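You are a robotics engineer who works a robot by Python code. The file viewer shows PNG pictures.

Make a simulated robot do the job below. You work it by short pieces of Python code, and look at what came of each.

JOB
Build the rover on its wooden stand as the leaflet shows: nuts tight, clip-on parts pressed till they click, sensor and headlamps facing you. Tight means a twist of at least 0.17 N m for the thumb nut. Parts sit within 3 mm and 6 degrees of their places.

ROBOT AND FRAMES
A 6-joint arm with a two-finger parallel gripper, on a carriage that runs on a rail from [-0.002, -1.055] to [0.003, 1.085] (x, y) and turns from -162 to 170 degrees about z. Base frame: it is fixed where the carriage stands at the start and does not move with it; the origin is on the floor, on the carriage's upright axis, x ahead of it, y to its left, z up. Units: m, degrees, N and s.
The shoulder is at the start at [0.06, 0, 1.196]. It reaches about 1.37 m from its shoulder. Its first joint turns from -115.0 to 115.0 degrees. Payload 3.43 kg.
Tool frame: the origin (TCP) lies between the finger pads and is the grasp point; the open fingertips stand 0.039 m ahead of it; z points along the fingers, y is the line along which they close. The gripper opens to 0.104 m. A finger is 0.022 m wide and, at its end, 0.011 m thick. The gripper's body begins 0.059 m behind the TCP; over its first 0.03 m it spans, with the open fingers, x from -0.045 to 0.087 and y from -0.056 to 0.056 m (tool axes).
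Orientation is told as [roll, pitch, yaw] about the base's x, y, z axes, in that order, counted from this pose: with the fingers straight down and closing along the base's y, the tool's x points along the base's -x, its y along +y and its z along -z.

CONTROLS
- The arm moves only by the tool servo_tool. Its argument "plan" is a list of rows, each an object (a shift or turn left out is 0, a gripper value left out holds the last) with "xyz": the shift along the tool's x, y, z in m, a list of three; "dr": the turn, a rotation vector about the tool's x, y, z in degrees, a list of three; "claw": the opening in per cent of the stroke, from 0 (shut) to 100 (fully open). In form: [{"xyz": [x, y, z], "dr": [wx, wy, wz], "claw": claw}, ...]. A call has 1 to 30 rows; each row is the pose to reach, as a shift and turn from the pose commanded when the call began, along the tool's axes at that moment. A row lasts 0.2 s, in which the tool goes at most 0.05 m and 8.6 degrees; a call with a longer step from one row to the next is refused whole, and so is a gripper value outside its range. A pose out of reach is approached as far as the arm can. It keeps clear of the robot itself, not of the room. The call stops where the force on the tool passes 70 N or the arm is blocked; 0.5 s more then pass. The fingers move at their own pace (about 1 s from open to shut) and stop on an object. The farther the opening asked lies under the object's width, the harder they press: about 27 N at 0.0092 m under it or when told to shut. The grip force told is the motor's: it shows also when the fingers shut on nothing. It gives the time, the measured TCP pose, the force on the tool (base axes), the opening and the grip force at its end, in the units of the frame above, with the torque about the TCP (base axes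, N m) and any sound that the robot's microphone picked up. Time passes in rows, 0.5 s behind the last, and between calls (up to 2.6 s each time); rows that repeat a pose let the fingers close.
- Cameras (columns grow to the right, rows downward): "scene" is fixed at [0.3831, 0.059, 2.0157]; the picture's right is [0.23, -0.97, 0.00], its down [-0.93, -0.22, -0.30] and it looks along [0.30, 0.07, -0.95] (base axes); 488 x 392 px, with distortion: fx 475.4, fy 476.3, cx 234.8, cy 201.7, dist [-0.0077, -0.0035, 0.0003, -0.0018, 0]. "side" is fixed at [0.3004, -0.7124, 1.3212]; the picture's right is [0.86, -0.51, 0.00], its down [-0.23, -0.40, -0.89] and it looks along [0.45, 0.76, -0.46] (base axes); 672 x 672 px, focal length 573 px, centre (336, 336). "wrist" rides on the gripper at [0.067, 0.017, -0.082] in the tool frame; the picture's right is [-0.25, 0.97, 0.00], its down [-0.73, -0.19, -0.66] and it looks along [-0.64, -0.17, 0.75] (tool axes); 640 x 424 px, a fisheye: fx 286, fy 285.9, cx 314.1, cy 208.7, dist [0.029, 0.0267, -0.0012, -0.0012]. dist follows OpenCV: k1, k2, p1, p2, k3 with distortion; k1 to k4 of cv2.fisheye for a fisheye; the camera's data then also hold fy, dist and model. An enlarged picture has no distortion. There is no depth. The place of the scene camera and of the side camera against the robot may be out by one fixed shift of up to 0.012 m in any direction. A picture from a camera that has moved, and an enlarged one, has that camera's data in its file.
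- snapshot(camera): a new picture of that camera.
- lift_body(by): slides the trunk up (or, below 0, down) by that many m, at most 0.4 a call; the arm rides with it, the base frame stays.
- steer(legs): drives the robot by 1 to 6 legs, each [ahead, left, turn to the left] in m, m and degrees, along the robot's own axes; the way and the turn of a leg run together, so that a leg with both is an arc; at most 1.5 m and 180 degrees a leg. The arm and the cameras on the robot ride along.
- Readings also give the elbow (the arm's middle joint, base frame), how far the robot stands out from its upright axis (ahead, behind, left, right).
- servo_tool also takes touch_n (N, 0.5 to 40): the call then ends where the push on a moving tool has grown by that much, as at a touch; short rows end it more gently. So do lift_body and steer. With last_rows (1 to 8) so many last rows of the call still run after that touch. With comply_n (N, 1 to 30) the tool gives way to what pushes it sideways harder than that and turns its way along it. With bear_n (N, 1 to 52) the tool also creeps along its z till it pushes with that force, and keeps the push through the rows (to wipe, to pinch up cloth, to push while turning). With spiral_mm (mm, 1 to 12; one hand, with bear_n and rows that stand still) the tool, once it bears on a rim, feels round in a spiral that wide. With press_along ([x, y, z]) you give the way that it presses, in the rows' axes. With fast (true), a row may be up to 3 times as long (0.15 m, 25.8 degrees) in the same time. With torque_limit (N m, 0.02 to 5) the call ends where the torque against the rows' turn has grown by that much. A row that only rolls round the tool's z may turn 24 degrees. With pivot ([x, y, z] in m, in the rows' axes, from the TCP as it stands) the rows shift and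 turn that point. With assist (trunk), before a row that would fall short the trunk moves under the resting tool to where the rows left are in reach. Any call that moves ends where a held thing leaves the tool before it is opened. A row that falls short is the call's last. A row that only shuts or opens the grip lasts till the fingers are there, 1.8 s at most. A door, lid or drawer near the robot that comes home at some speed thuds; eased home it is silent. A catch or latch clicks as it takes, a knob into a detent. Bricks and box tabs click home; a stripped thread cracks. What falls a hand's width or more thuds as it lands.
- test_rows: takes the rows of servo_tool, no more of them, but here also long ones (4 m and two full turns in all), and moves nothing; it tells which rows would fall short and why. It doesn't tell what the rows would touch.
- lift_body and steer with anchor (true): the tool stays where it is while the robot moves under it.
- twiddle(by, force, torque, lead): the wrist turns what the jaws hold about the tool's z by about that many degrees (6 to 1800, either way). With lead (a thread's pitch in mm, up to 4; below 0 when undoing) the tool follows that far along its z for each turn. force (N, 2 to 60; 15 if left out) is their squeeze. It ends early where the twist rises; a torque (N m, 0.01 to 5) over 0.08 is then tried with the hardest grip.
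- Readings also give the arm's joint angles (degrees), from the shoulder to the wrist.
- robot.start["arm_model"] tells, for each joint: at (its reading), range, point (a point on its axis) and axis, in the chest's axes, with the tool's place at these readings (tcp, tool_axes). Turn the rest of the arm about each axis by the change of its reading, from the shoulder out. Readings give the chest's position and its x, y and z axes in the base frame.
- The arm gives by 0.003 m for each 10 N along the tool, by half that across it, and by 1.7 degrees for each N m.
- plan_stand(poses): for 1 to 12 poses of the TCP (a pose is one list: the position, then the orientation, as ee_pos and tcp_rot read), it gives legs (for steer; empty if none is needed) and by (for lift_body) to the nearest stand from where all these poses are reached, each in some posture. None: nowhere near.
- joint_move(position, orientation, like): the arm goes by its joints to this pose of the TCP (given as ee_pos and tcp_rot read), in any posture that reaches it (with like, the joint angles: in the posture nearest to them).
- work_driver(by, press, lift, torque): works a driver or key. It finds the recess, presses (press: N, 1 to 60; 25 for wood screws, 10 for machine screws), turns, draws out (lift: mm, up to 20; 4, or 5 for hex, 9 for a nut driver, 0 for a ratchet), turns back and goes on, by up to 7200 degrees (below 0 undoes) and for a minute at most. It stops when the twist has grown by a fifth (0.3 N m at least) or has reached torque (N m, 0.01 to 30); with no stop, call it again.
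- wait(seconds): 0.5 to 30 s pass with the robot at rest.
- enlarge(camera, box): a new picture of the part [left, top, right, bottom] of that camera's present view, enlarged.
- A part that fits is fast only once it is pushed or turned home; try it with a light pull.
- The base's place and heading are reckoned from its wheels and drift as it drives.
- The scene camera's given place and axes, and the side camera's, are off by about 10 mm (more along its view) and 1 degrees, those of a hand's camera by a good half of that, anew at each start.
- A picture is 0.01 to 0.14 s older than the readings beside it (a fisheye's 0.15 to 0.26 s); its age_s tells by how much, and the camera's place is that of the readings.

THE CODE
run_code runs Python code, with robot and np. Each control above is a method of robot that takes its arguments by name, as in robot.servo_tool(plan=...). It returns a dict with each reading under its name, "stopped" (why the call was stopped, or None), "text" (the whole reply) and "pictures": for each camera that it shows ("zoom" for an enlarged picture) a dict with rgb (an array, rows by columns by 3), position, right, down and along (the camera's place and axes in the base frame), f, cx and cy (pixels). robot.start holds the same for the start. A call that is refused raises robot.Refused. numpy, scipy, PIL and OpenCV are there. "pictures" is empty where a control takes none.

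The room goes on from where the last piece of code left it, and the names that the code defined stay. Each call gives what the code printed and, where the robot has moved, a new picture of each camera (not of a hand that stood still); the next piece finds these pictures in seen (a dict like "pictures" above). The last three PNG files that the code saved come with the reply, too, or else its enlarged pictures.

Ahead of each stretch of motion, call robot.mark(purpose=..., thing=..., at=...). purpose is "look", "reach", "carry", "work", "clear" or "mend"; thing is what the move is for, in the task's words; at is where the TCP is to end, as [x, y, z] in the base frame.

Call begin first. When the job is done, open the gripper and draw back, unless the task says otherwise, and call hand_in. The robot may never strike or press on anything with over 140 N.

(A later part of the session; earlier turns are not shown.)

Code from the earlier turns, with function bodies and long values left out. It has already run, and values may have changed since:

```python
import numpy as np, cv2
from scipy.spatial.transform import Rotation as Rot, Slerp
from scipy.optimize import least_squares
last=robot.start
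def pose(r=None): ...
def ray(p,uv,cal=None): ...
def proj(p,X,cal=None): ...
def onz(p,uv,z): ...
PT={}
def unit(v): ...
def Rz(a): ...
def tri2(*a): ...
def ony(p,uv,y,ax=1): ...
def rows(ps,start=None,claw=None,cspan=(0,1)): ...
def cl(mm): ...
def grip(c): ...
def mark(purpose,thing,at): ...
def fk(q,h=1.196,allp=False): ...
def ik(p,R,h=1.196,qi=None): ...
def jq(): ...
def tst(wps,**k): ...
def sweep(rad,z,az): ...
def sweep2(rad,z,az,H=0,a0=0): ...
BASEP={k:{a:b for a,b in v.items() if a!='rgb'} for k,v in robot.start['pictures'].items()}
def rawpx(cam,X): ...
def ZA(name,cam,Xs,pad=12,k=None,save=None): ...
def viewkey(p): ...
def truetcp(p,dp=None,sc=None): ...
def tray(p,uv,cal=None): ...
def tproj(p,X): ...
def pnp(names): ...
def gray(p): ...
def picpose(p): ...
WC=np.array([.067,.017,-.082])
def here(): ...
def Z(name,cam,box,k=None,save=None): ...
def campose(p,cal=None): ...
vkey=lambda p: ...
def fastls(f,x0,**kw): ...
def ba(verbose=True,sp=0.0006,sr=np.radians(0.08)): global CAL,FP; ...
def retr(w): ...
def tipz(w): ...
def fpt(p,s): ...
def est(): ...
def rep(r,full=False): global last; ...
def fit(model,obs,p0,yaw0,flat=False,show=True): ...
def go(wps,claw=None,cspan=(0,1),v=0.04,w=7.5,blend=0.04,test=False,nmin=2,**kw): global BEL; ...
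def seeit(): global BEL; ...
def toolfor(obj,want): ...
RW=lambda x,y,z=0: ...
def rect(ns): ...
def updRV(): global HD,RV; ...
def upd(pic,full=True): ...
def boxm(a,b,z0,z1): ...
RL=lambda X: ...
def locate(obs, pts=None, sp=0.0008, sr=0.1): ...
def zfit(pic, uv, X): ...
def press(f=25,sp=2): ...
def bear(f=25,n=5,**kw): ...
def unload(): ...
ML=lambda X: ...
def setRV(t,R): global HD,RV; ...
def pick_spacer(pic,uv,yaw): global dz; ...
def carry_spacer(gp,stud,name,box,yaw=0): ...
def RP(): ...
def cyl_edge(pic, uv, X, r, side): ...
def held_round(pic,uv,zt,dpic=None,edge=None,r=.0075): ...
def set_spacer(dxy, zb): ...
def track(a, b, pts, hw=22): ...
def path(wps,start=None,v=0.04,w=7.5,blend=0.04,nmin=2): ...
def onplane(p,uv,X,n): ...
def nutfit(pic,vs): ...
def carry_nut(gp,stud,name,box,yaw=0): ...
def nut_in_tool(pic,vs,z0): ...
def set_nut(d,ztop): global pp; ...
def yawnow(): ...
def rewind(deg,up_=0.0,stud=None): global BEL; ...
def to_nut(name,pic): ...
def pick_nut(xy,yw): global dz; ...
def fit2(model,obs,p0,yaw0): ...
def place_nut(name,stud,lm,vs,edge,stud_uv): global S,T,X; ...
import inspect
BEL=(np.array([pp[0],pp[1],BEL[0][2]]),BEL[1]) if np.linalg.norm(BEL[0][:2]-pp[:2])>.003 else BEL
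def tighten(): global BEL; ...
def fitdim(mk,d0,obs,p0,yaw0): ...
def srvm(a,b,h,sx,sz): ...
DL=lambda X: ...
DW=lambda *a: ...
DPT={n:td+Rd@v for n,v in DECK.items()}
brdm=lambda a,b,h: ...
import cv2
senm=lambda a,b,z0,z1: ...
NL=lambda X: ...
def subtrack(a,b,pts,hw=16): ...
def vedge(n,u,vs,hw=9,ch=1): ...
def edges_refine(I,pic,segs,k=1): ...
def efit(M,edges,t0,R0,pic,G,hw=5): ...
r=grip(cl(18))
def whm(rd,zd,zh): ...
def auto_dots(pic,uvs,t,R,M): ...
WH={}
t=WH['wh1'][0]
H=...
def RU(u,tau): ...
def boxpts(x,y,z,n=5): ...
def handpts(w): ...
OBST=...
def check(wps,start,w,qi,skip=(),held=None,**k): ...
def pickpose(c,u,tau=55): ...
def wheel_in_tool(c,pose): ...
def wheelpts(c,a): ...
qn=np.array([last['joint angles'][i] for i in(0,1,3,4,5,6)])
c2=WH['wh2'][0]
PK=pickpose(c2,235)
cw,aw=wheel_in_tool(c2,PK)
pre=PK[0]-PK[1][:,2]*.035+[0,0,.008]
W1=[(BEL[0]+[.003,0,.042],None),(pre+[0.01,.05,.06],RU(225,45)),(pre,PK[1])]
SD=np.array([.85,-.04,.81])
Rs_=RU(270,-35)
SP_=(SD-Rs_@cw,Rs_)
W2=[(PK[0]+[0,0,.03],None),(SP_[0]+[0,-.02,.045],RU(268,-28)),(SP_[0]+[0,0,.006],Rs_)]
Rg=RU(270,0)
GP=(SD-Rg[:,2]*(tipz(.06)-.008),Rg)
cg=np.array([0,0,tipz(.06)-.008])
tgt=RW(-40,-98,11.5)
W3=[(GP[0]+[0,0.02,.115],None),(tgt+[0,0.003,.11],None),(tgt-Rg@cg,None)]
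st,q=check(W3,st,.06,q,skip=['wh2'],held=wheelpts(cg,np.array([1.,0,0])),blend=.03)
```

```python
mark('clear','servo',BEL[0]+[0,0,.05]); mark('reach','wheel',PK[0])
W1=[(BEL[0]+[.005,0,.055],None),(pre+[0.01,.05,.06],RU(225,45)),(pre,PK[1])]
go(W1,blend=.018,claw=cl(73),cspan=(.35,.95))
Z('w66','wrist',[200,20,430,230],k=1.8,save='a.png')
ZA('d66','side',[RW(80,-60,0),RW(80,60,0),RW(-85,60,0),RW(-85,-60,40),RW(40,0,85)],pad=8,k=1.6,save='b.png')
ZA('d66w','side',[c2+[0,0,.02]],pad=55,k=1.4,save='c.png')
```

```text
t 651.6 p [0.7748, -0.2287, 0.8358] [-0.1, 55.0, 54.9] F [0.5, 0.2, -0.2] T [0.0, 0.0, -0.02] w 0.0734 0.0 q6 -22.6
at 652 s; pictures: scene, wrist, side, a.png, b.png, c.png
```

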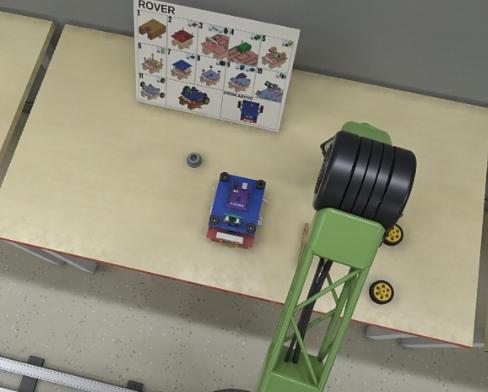

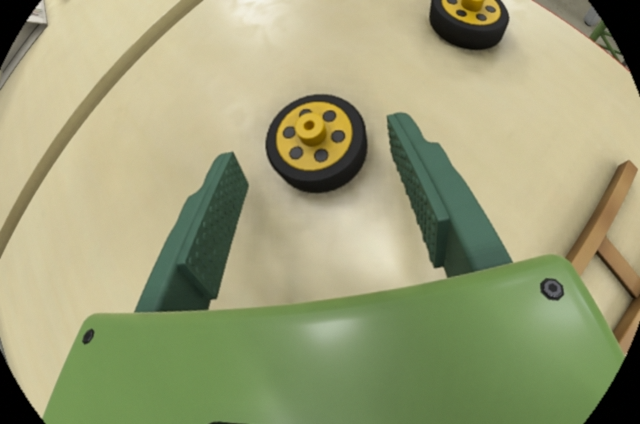

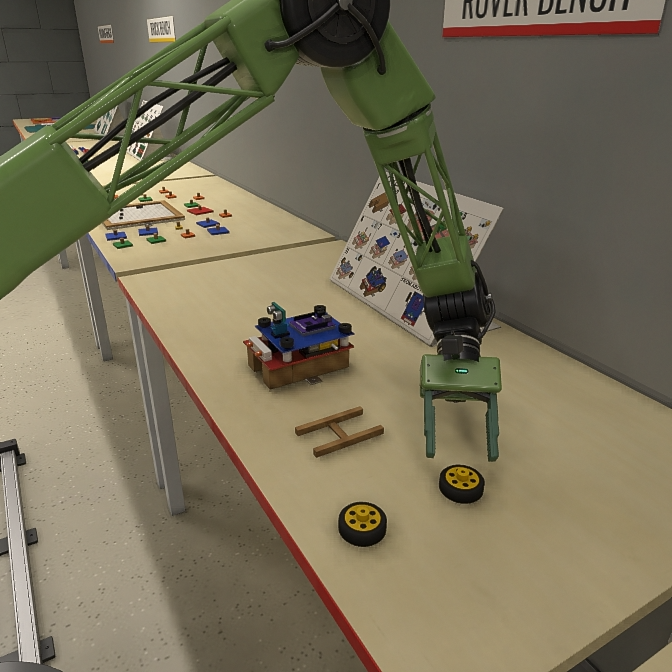

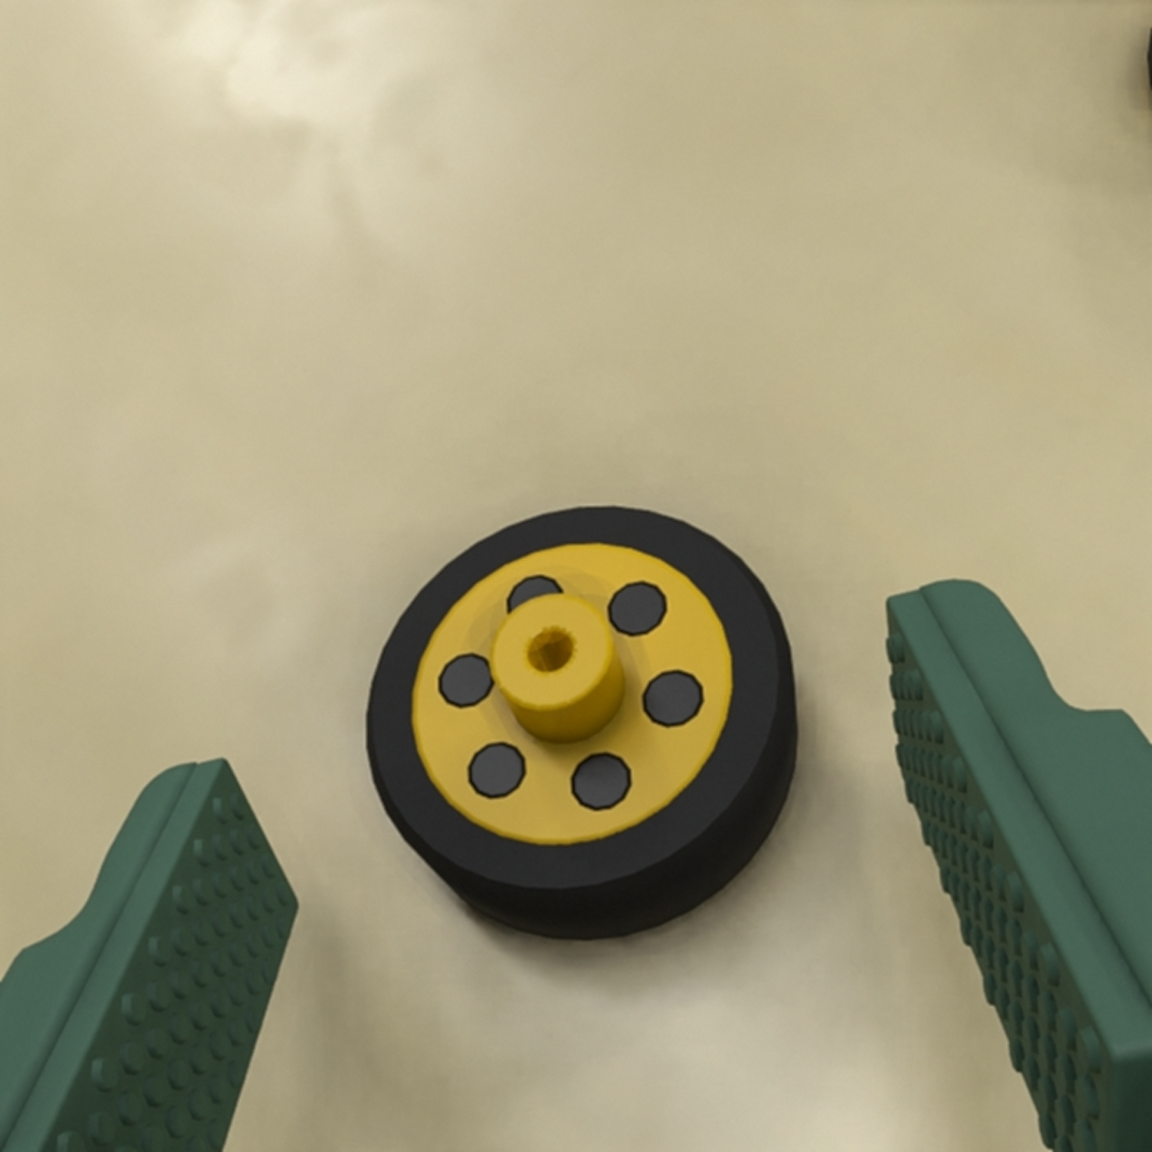

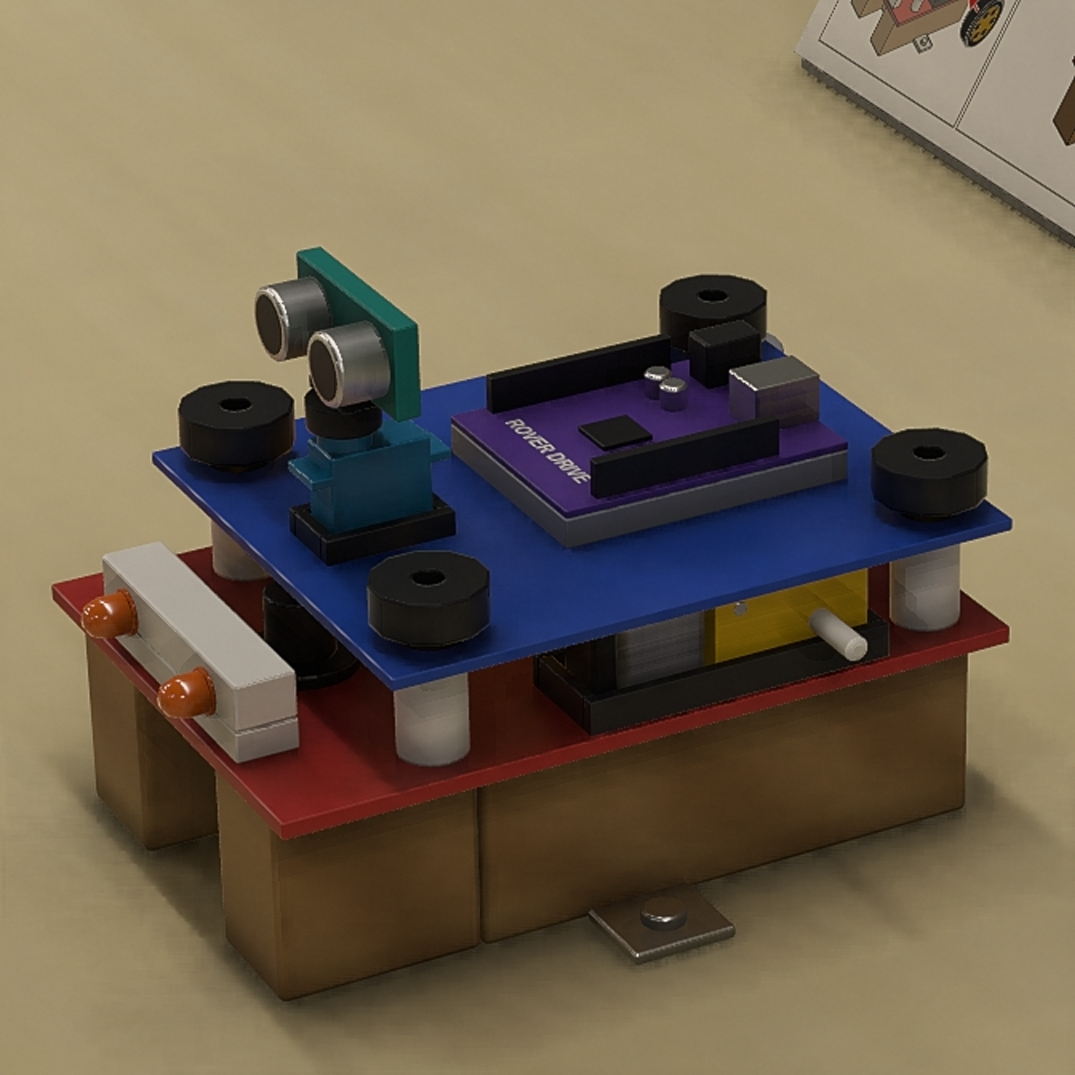

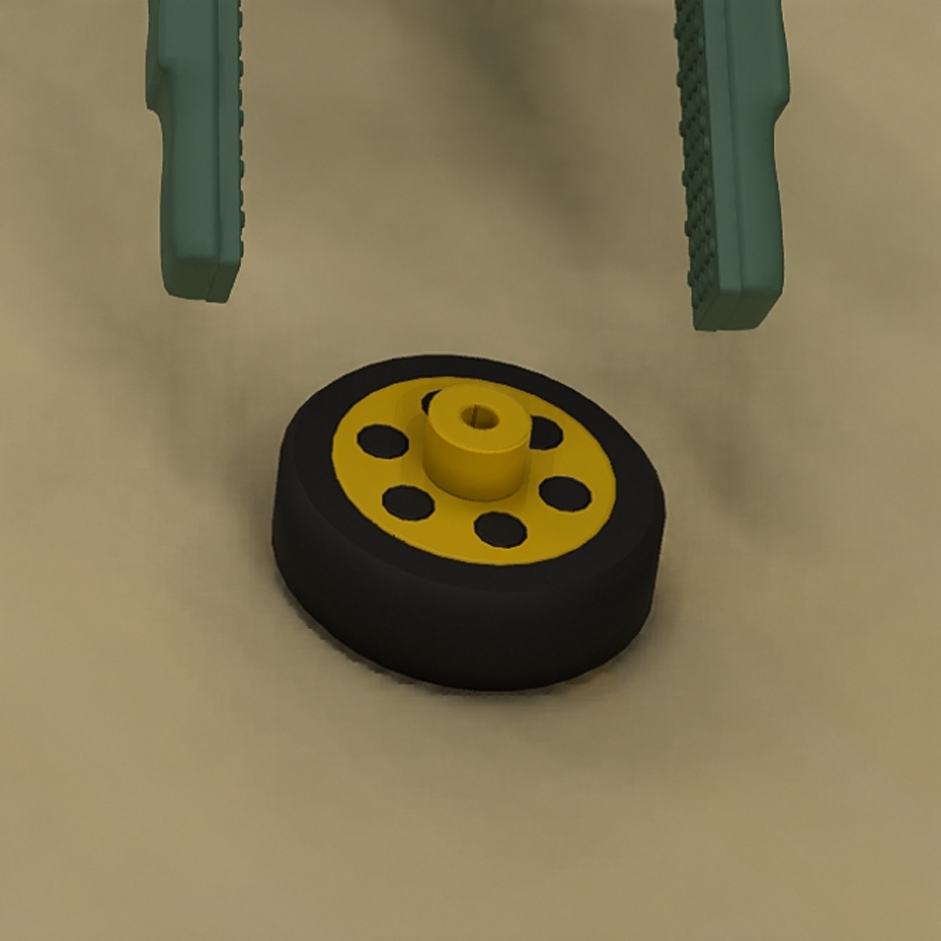

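```python
WM=whm(14.55,20.08,30.2)
def wloc(pic,nm,dots,h):
    t,R,_=WH[nm];P={n:t+R@v for n,v in WM.items()}
    locate({pic:{**auto_dots(pic,dots,t,R,WM),'h':h}},P,sp=.0015)
wloc('w66','wh2',[(637,608),(673,698),(601,781),(497,770),(466,680)],(551,649))
ZA('s66','scene',[RW(80,-70,0),RW(80,70,0),RW(-85,70,0),RW(-85,-70,40)],pad=8,k=2)
mark('reach','wheel',PK[0])
go([(PK[0]-PK[1][:,2]*.014+[0,0,.002],PK[1]),PK],v=.014,blend=.008,claw=cl(68),cspan=(0,.7))
grip(cl(40))
mark('carry','wheel',SP_[0])
W2=[(PK[0]+[0,0,.03],None),(SP_[0]+[0,-.02,.045],RU(268,-28)),(SP_[0]+[0,0,.007],Rs_)]
go(W2,blend=.02,w=6.5)
Z('w67','wrist',[200,50,430,260],k=1.8,save='a.png')
ZA('d67','side',[SD+[0,0,.01]],pad=50,k=1.6,save='b.png')
```

```text
Traceback (most recent call last):
  File "code145", line 6, in auto_dots
    n=min((n for n in M if n[0]=='d'),key=lambda n:np.linalg.norm(proj(pic,t+R@M[n])-uv));out[n]=uv
  File "code145", line 6, in <lambda>
    n=min((n for n in M if n[0]=='d'),key=lambda n:np.linalg.norm(proj(pic,t+R@M[n])-uv));out[n]=uv
                                                                  ~~~~^^^^^^^^^^^^^^
  File "code9", line 57, in proj
    C,M=campose(p,cal);q=(np.asarray(X)-C)@M
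        ~~~~~~~^^^^^^^
  File "code25", line 20, in campose
    t,R=truetcp(p);return t+R@(WC+c[:3]),R@dR@WM
                                         ~~~~^~~
ValueError: matmul: Input operand 1 does not have enough dimensions (has 0, gufunc core with signature (n?,k),(k,m?)->(n?,m?) requires 1)
at 652 s; pictures: none, as the robot has not moved
```

```python
import linecache
WHM=whm(14.55,20.08,30.2)
_t,_R=pose(robot.start);w_=BASEP['wrist'];WM=_R.T@np.stack([w_['right'],w_['down'],w_['along']],1)
print(WC,_R.T@(w_['position']-_t));print(WM)
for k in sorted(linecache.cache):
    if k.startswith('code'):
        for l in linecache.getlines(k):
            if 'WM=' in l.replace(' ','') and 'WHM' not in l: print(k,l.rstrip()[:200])
print(proj('w64',DPT['bc4']),proj('w64',RP()['rc1']))
def wloc(pic,nm,dots,h):
    t,R,_=WH[nm];P={n:t+R@v for n,v in WHM.items()}
    locate({pic:{**auto_dots(pic,dots,t,R,WHM),'h':h}},P,sp=.0015)
wloc('w66','wh2',[(637,608),(673,698),(601,781),(497,770),(466,680)],(551,649))
print(BEL[0],pre)
```

```text
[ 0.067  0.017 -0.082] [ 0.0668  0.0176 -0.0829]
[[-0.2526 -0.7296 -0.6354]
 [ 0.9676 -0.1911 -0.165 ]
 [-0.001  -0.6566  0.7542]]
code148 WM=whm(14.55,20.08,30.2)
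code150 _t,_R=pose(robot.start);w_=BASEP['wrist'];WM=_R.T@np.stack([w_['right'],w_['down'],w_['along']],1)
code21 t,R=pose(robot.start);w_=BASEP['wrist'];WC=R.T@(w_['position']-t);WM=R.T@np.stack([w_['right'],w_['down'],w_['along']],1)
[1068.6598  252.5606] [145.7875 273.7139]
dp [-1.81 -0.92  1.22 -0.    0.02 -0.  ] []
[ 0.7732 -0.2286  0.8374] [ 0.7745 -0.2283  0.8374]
at 652 s; pictures: none, as the robot has not moved
```

```python
import re
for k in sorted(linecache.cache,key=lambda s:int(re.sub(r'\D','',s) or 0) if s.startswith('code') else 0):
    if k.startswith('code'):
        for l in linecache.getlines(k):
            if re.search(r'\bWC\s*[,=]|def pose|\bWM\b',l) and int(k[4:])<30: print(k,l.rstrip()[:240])
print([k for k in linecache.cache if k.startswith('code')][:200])
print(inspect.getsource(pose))
for p,o in [('w59',{'rc1':(228,378),'rc2':(991,137),'bc3':(259,592),'bc4':(1042,380),'rs2':(967,526)}),('w64',{'rc1':(148,276),'bc3':(177,511),'bc4':(1068,252),'rs2':(981,424)}),('w56',{'rs2':(980,549)})]:
    print([(n,(proj(p,{**RP(),**DPT}[n])-uv).round(1).tolist()) for n,uv in o.items()])
for nm,a,b in [('tabFL',(589,638),(485,683)),('tabFR',(677,614),(449,644))]:
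    X=tri2('w56',a,'d56',b);print(nm,DL(X[0]),X[1])
```

```text
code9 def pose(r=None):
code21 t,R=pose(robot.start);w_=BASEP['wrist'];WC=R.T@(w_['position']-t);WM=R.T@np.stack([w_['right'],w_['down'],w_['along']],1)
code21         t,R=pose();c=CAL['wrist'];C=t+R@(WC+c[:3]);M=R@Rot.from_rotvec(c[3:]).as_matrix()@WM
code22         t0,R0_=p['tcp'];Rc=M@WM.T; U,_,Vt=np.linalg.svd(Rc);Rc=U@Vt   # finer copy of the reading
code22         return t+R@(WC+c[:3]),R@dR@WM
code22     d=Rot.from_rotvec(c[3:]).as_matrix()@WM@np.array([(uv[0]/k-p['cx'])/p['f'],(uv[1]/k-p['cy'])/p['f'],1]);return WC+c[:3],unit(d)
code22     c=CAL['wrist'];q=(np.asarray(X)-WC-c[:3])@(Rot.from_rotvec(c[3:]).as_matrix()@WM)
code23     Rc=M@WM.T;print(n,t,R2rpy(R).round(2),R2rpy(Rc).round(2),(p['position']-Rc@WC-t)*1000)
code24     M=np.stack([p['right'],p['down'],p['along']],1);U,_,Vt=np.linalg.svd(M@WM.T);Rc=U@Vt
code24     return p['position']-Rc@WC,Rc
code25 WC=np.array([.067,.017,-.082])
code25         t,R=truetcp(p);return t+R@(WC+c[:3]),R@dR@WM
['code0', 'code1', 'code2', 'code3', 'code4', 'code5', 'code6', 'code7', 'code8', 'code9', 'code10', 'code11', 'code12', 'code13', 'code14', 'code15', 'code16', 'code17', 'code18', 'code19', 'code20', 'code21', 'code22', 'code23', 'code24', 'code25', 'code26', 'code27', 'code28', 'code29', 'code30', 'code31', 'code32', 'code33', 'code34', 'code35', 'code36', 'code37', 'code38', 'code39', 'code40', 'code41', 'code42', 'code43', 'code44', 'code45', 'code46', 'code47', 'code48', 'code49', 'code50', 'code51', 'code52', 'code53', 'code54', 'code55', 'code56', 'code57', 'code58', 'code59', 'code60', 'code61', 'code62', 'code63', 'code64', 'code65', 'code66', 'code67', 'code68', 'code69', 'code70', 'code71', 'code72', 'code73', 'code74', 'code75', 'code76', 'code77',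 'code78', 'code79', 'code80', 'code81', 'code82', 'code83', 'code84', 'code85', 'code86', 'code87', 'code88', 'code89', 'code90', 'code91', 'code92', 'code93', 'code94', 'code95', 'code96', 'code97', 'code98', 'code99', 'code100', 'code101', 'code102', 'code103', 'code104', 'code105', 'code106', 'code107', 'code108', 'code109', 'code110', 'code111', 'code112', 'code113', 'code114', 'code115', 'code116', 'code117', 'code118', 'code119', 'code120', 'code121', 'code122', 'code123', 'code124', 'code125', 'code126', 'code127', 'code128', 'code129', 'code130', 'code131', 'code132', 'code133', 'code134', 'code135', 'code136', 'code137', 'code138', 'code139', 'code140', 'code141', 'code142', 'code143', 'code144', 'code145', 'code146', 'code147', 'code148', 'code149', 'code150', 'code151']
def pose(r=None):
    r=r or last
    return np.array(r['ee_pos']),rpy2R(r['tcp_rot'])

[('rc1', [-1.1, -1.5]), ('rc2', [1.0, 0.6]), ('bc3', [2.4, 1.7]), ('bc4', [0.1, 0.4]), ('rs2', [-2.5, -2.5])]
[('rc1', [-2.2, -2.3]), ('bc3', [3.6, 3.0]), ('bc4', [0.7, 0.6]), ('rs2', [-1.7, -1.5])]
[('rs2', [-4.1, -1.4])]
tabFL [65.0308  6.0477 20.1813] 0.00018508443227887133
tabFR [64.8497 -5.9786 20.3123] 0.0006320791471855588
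at 652 s; pictures: none, as the robot has not moved
```

```python
ZA('s66','scene',[RW(80,-70,0),RW(80,70,0),RW(-85,70,0),RW(-85,-70,40)],pad=8,k=2)
mark('reach','wheel',PK[0])
go([(PK[0]-PK[1][:,2]*.014+[0,0,.002],PK[1]),PK],v=.014,blend=.008,claw=cl(68),cspan=(0,.7))
grip(cl(40))
mark('carry','wheel',SP_[0])
W2=[(PK[0]+[0,0,.03],None),(SP_[0]+[0,-.02,.045],RU(268,-28)),(SP_[0]+[0,0,.007],Rs_)]
go(W2,blend=.02,w=6.5)
Z('w67','wrist',[200,50,430,260],k=1.8,save='a.png')
ZA('d67','side',[SD+[0,0,.01]],pad=50,k=1.6,save='b.png')
```

```text
t 653.1 p [0.76, -0.2516, 0.8074] [-0.1, 55.0, 54.7] F [0.1, -0.9, 0.3] T [-0.01, 0.01, -0.02] w 0.0679 0.0 q6 -20.3 
t 653.9 p [0.76, -0.2515, 0.8075] [-0.1, 55.0, 54.7] F [-0.2, 0.0, -0.7] T [0.04, -0.01, 0.01] w 0.0592 26.6 q6 -20.4 ['mean force: [0.01, 0.09, -0.21]']
t 658.0 p [0.8513, -0.0602, 0.8355] [0.0, -35.2, 89.8] F [0.1, -0.1, -0.8] T [0.01, 0.0, 0.0] w 0.0592 27.0 q6 -143.4
at 658 s; pictures: scene, wrist, side, a.png, b.png
```

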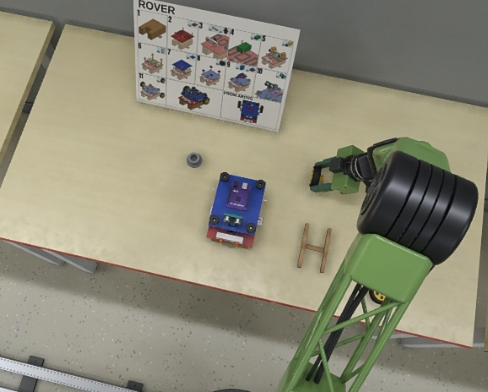

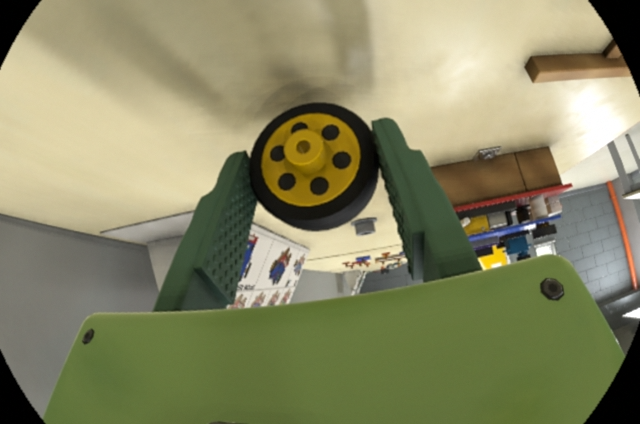

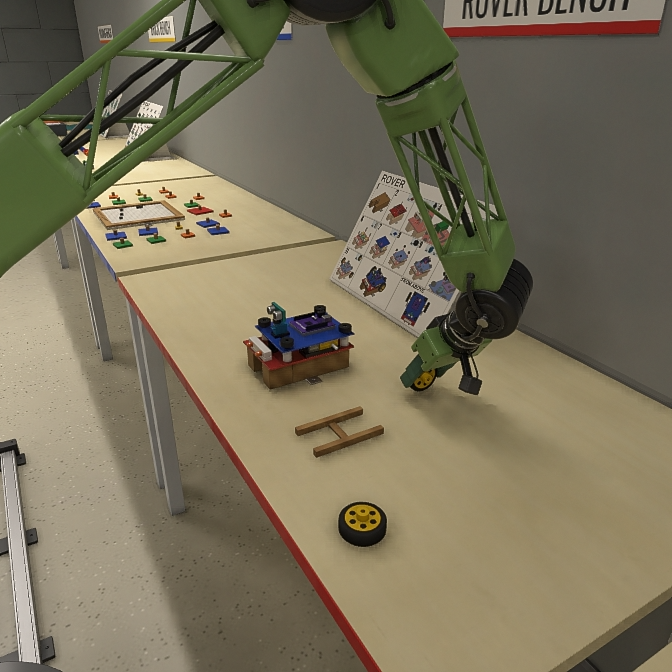

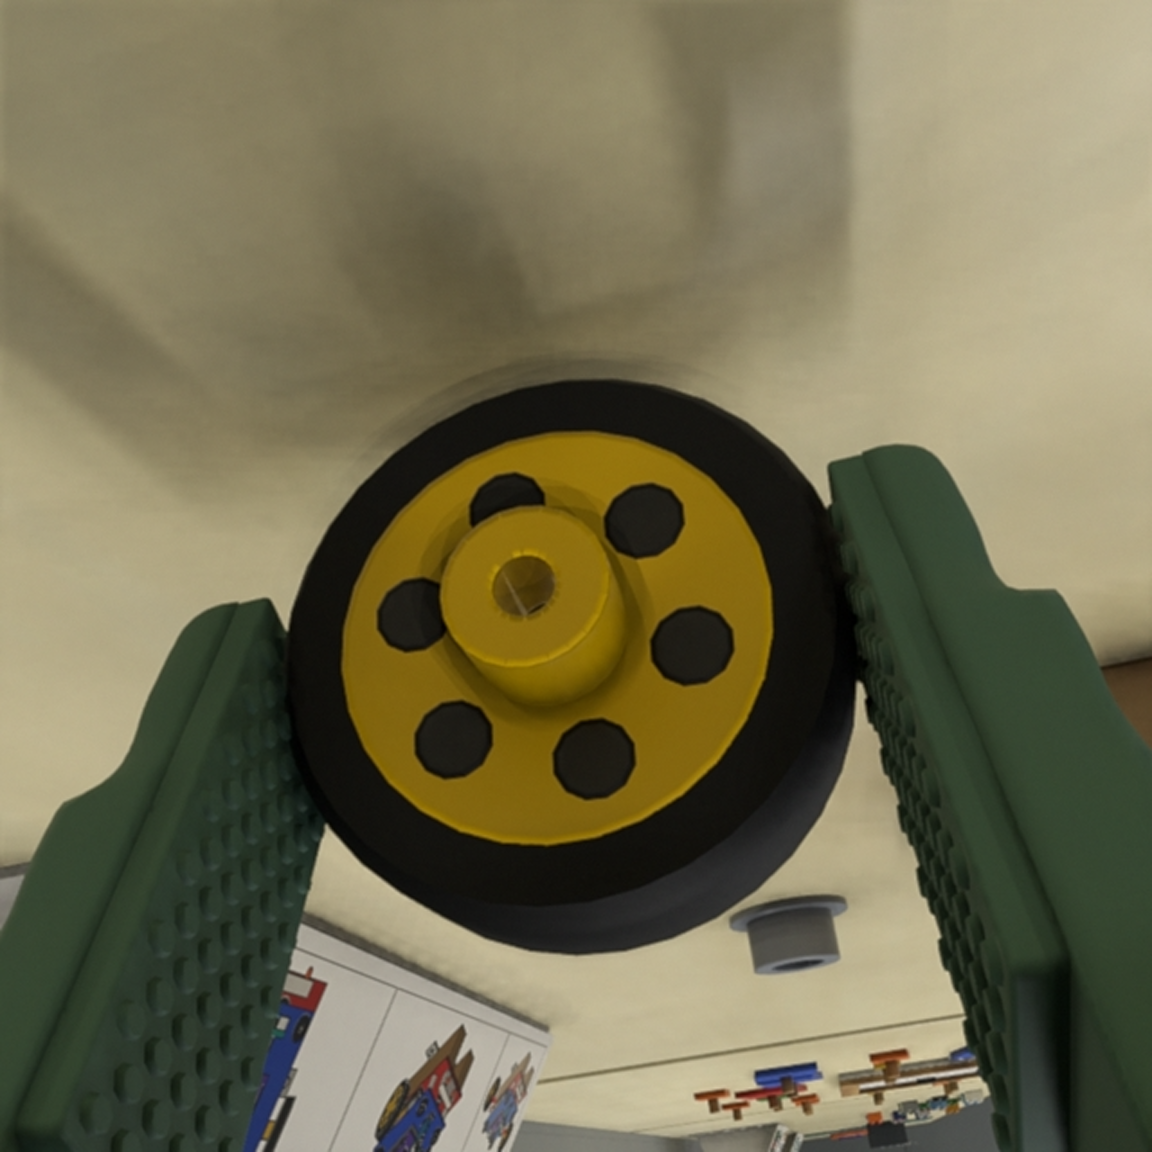

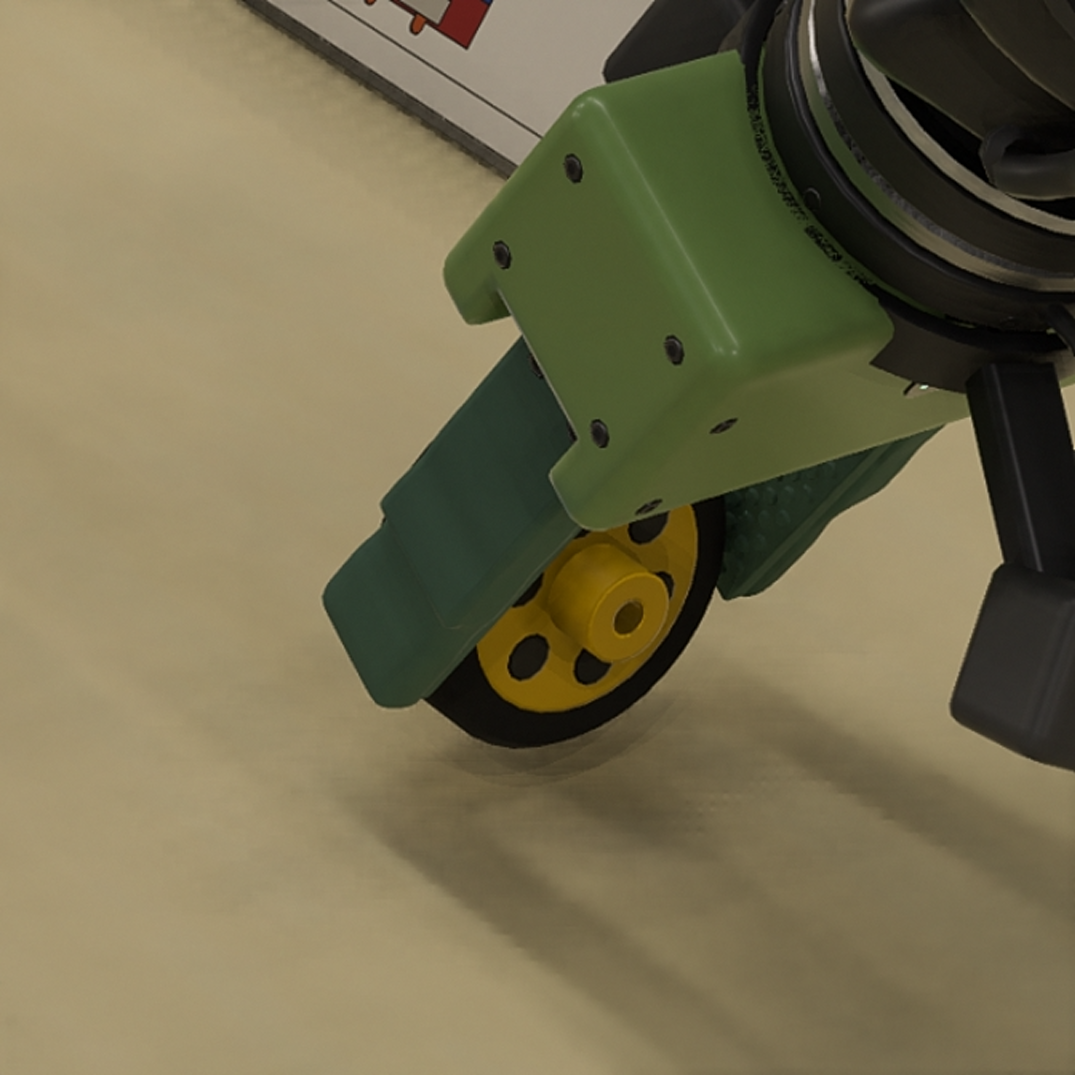

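```python
def axR(a):
    a=unit(a);e1=unit(np.cross([0,0,1.],a)) if abs(a[2])<.9 else np.array([1.,0,0]);return np.stack([e1,np.cross(a,e1),a],1)
def wfit(obs,c0,a0,sa=None):
    # obs {pic:(dots,hole or None)}; returns tyre centre, hub direction, frame
    R0_=axR(a0);M={n:v-[0,0,.01] for n,v in WHM.items()};best=None
    for sp_ in range(0,60,6):
        R=R0_@Rz(sp_);oo=[]
        for p,(dots,h) in obs.items():
            off=np.array(h)-proj(p,c0+R@M['h']) if h is not None else 0
            for uv in dots:
                n=min((n for n in M if n[0]=='d'),key=lambda n:np.linalg.norm(proj(p,c0+R@M[n])+off-uv));oo.append((p,n,np.array(uv,float)))
            if h is not None:oo.append((p,'h',np.array(h,float)))
        def f(x):
            Rr=R@Rot.from_rotvec(np.radians(x[3:])).as_matrix()
            return np.concatenate([proj(p,c0+x[:3]/1000+Rr@M[n])-uv for p,n,uv in oo]+([x[3:5]/sa] if sa else []))
        s=least_squares(f,np.zeros(6))
        if best is None or s.cost<best[0]:best=(s.cost,c0+s.x[:3]/1000,R@Rot.from_rotvec(np.radians(s.x[3:])).as_matrix(),s.fun)
    _,c,R,res=best;a=R[:,2]
    print('wheel',c.round(4),'heading',np.degrees(np.arctan2(a[1],a[0])).round(2),'elev',np.degrees(np.arcsin(a[2])).round(2),'rms',np.sqrt(np.mean(res**2)).round(2));return c,a,R
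seeit()
c,a,Rw=wfit({'w67':([(644,520),(692,645),(594,758),(453,739),(416,614)],(524,584))},BEL[0]+BEL[1]@cw,BEL[1]@aw)
print(BEL[1].T@(c-BEL[0]),cw)
X=tri2('w67',(524,584),'d67',(628,617));print(X,c+a*.0202)
```

```text
wheel [ 0.8519 -0.0417  0.8156] heading -89.92 elev -0.58 rms 0.39
[-0.0032  0.      0.0263] [-0.0045  0.      0.0273]
(array([ 0.8522, -0.0609,  0.815 ]), np.float64(0.0001340981375597686)) [ 0.852  -0.0619  0.8154]
at 658 s; pictures: none, as the robot has not moved
```

```python
ct=BEL[1].T@(c-BEL[0])
mark('carry','wheel',BEL[0]-[0,0,.0055])
go([(BEL[0]-[0,0,.0068],None)],v=.0016,blend=0,touch_n=2)
print(BEL[0]+BEL[1]@ct)
mark('reach','wheel',GP[0])
grip(cl(68))
Z('w68','wrist',[200,50,430,260],k=1.8,save='a.png')
ZA('d68','side',[SD+[0,0,.01]],pad=50,k=1.6,save='b.png')
```

```text
t 659.6 p [0.8517, -0.0594, 0.8298] [0.1, -35.2, 89.8] F [-0.2, 1.0, -0.2] T [-0.03, -0.01, -0.01] w 0.0592 26.9 q6 -143.8 
[ 0.8519 -0.0417  0.8088]
t 660.6 p [0.8519, -0.0594, 0.8298] [0.1, -35.2, 90.2] F [-0.3, 0.5, 0.1] T [0.04, 0.0, -0.02] w 0.0675 0.1 q6 -143.8 ['mean force: [-0.18, 0.43, -0.24]']
at 661 s; pictures: scene, wrist, side, a.png, b.png
```

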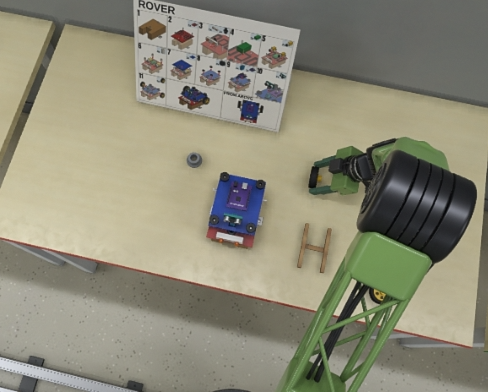

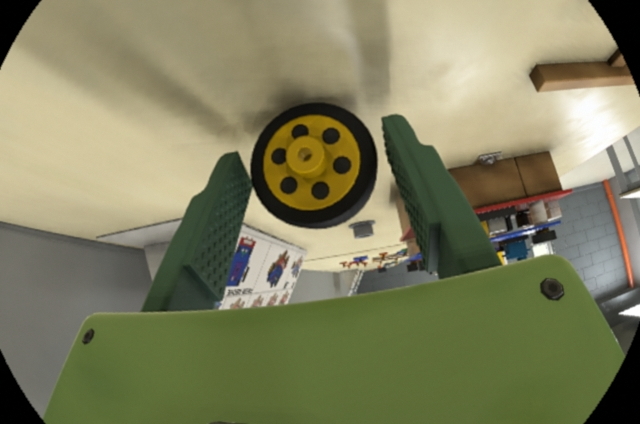

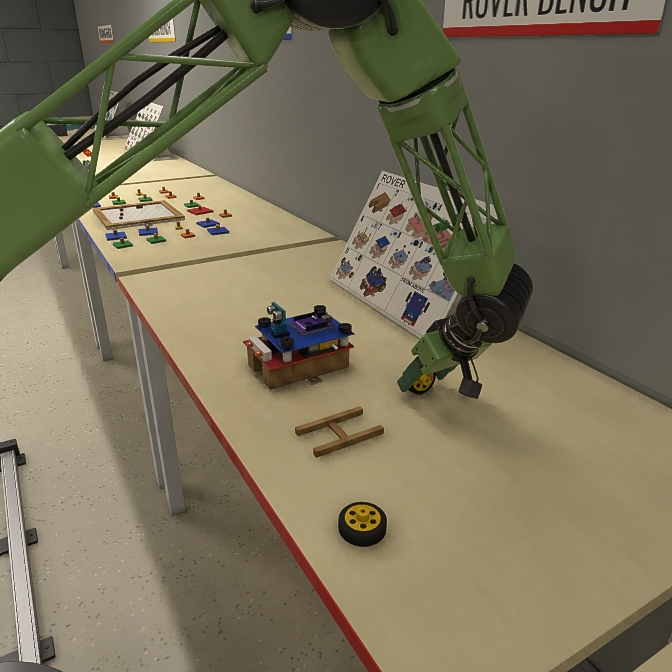

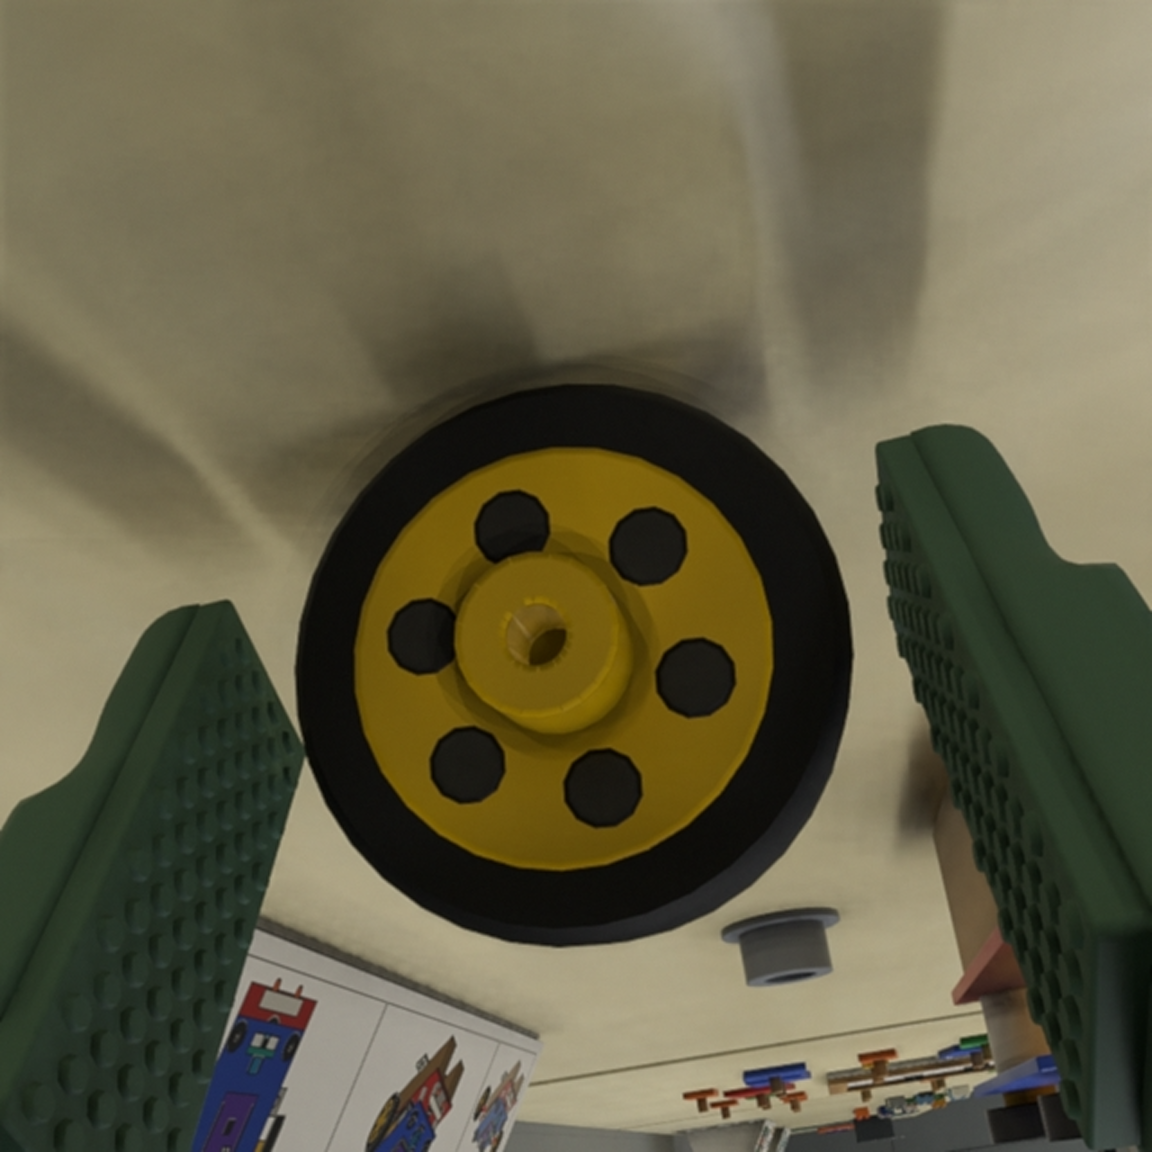

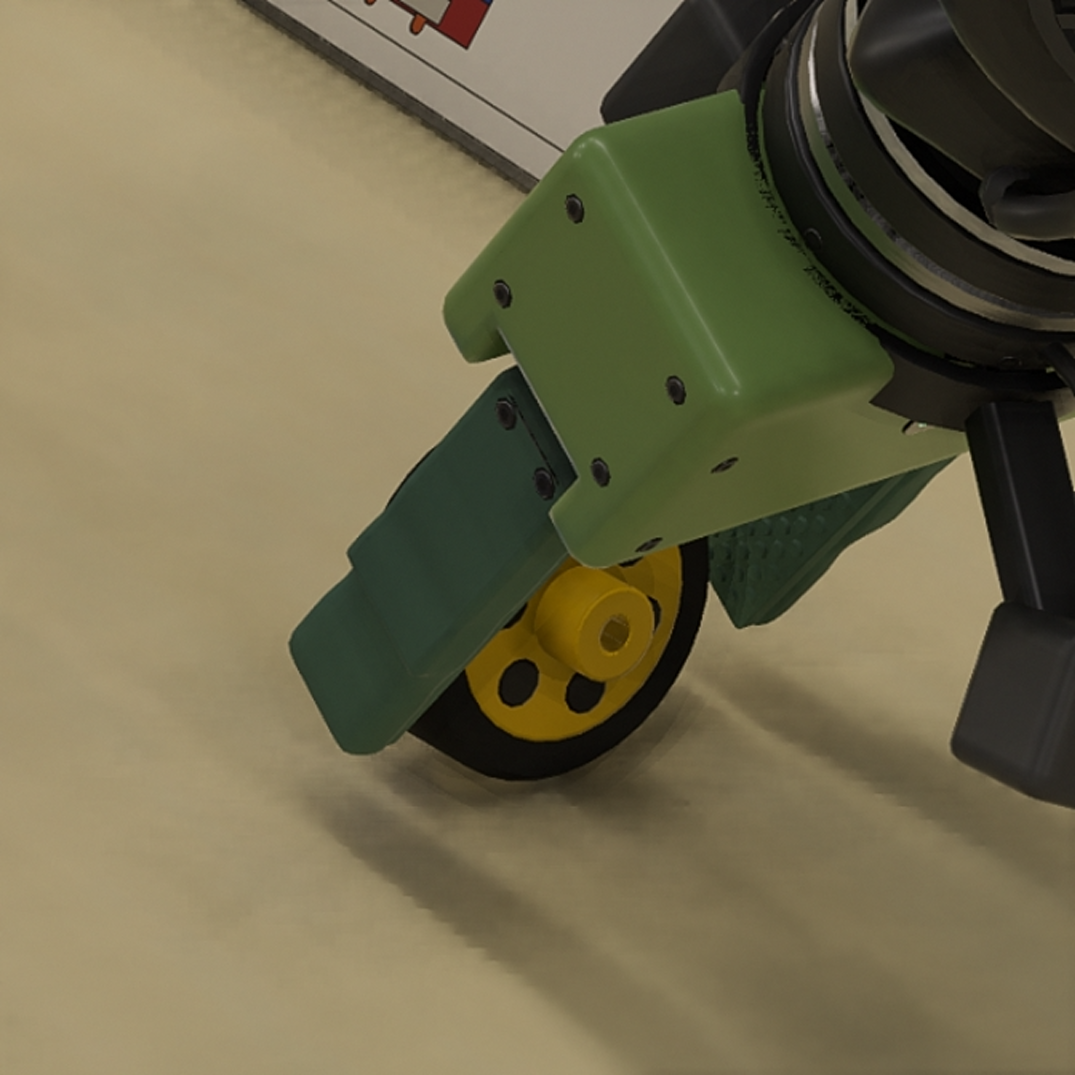

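```python
seeit()
c,a,Rw=wfit({'w68':([(648,546),(696,677),(602,788),(467,765),(425,636),(512,527)],(535,633))},BEL[0]+BEL[1]@ct,BEL[1]@aw)
Z('w69','wrist',[200,50,430,260],k=1.8,save='a.png')
ZA('d69','side',[SD+[0,0,.01]],pad=50,k=1.6,save='b.png')
ZA('s69','scene',[SD+[0,0,.01]],pad=25,k=2,save='c.png')
```

```text
wheel [ 0.8523 -0.0362  0.809 ] heading -89.11 elev 9.82 rms 0.4
at 661 s; pictures: a.png, b.png, c.png
```

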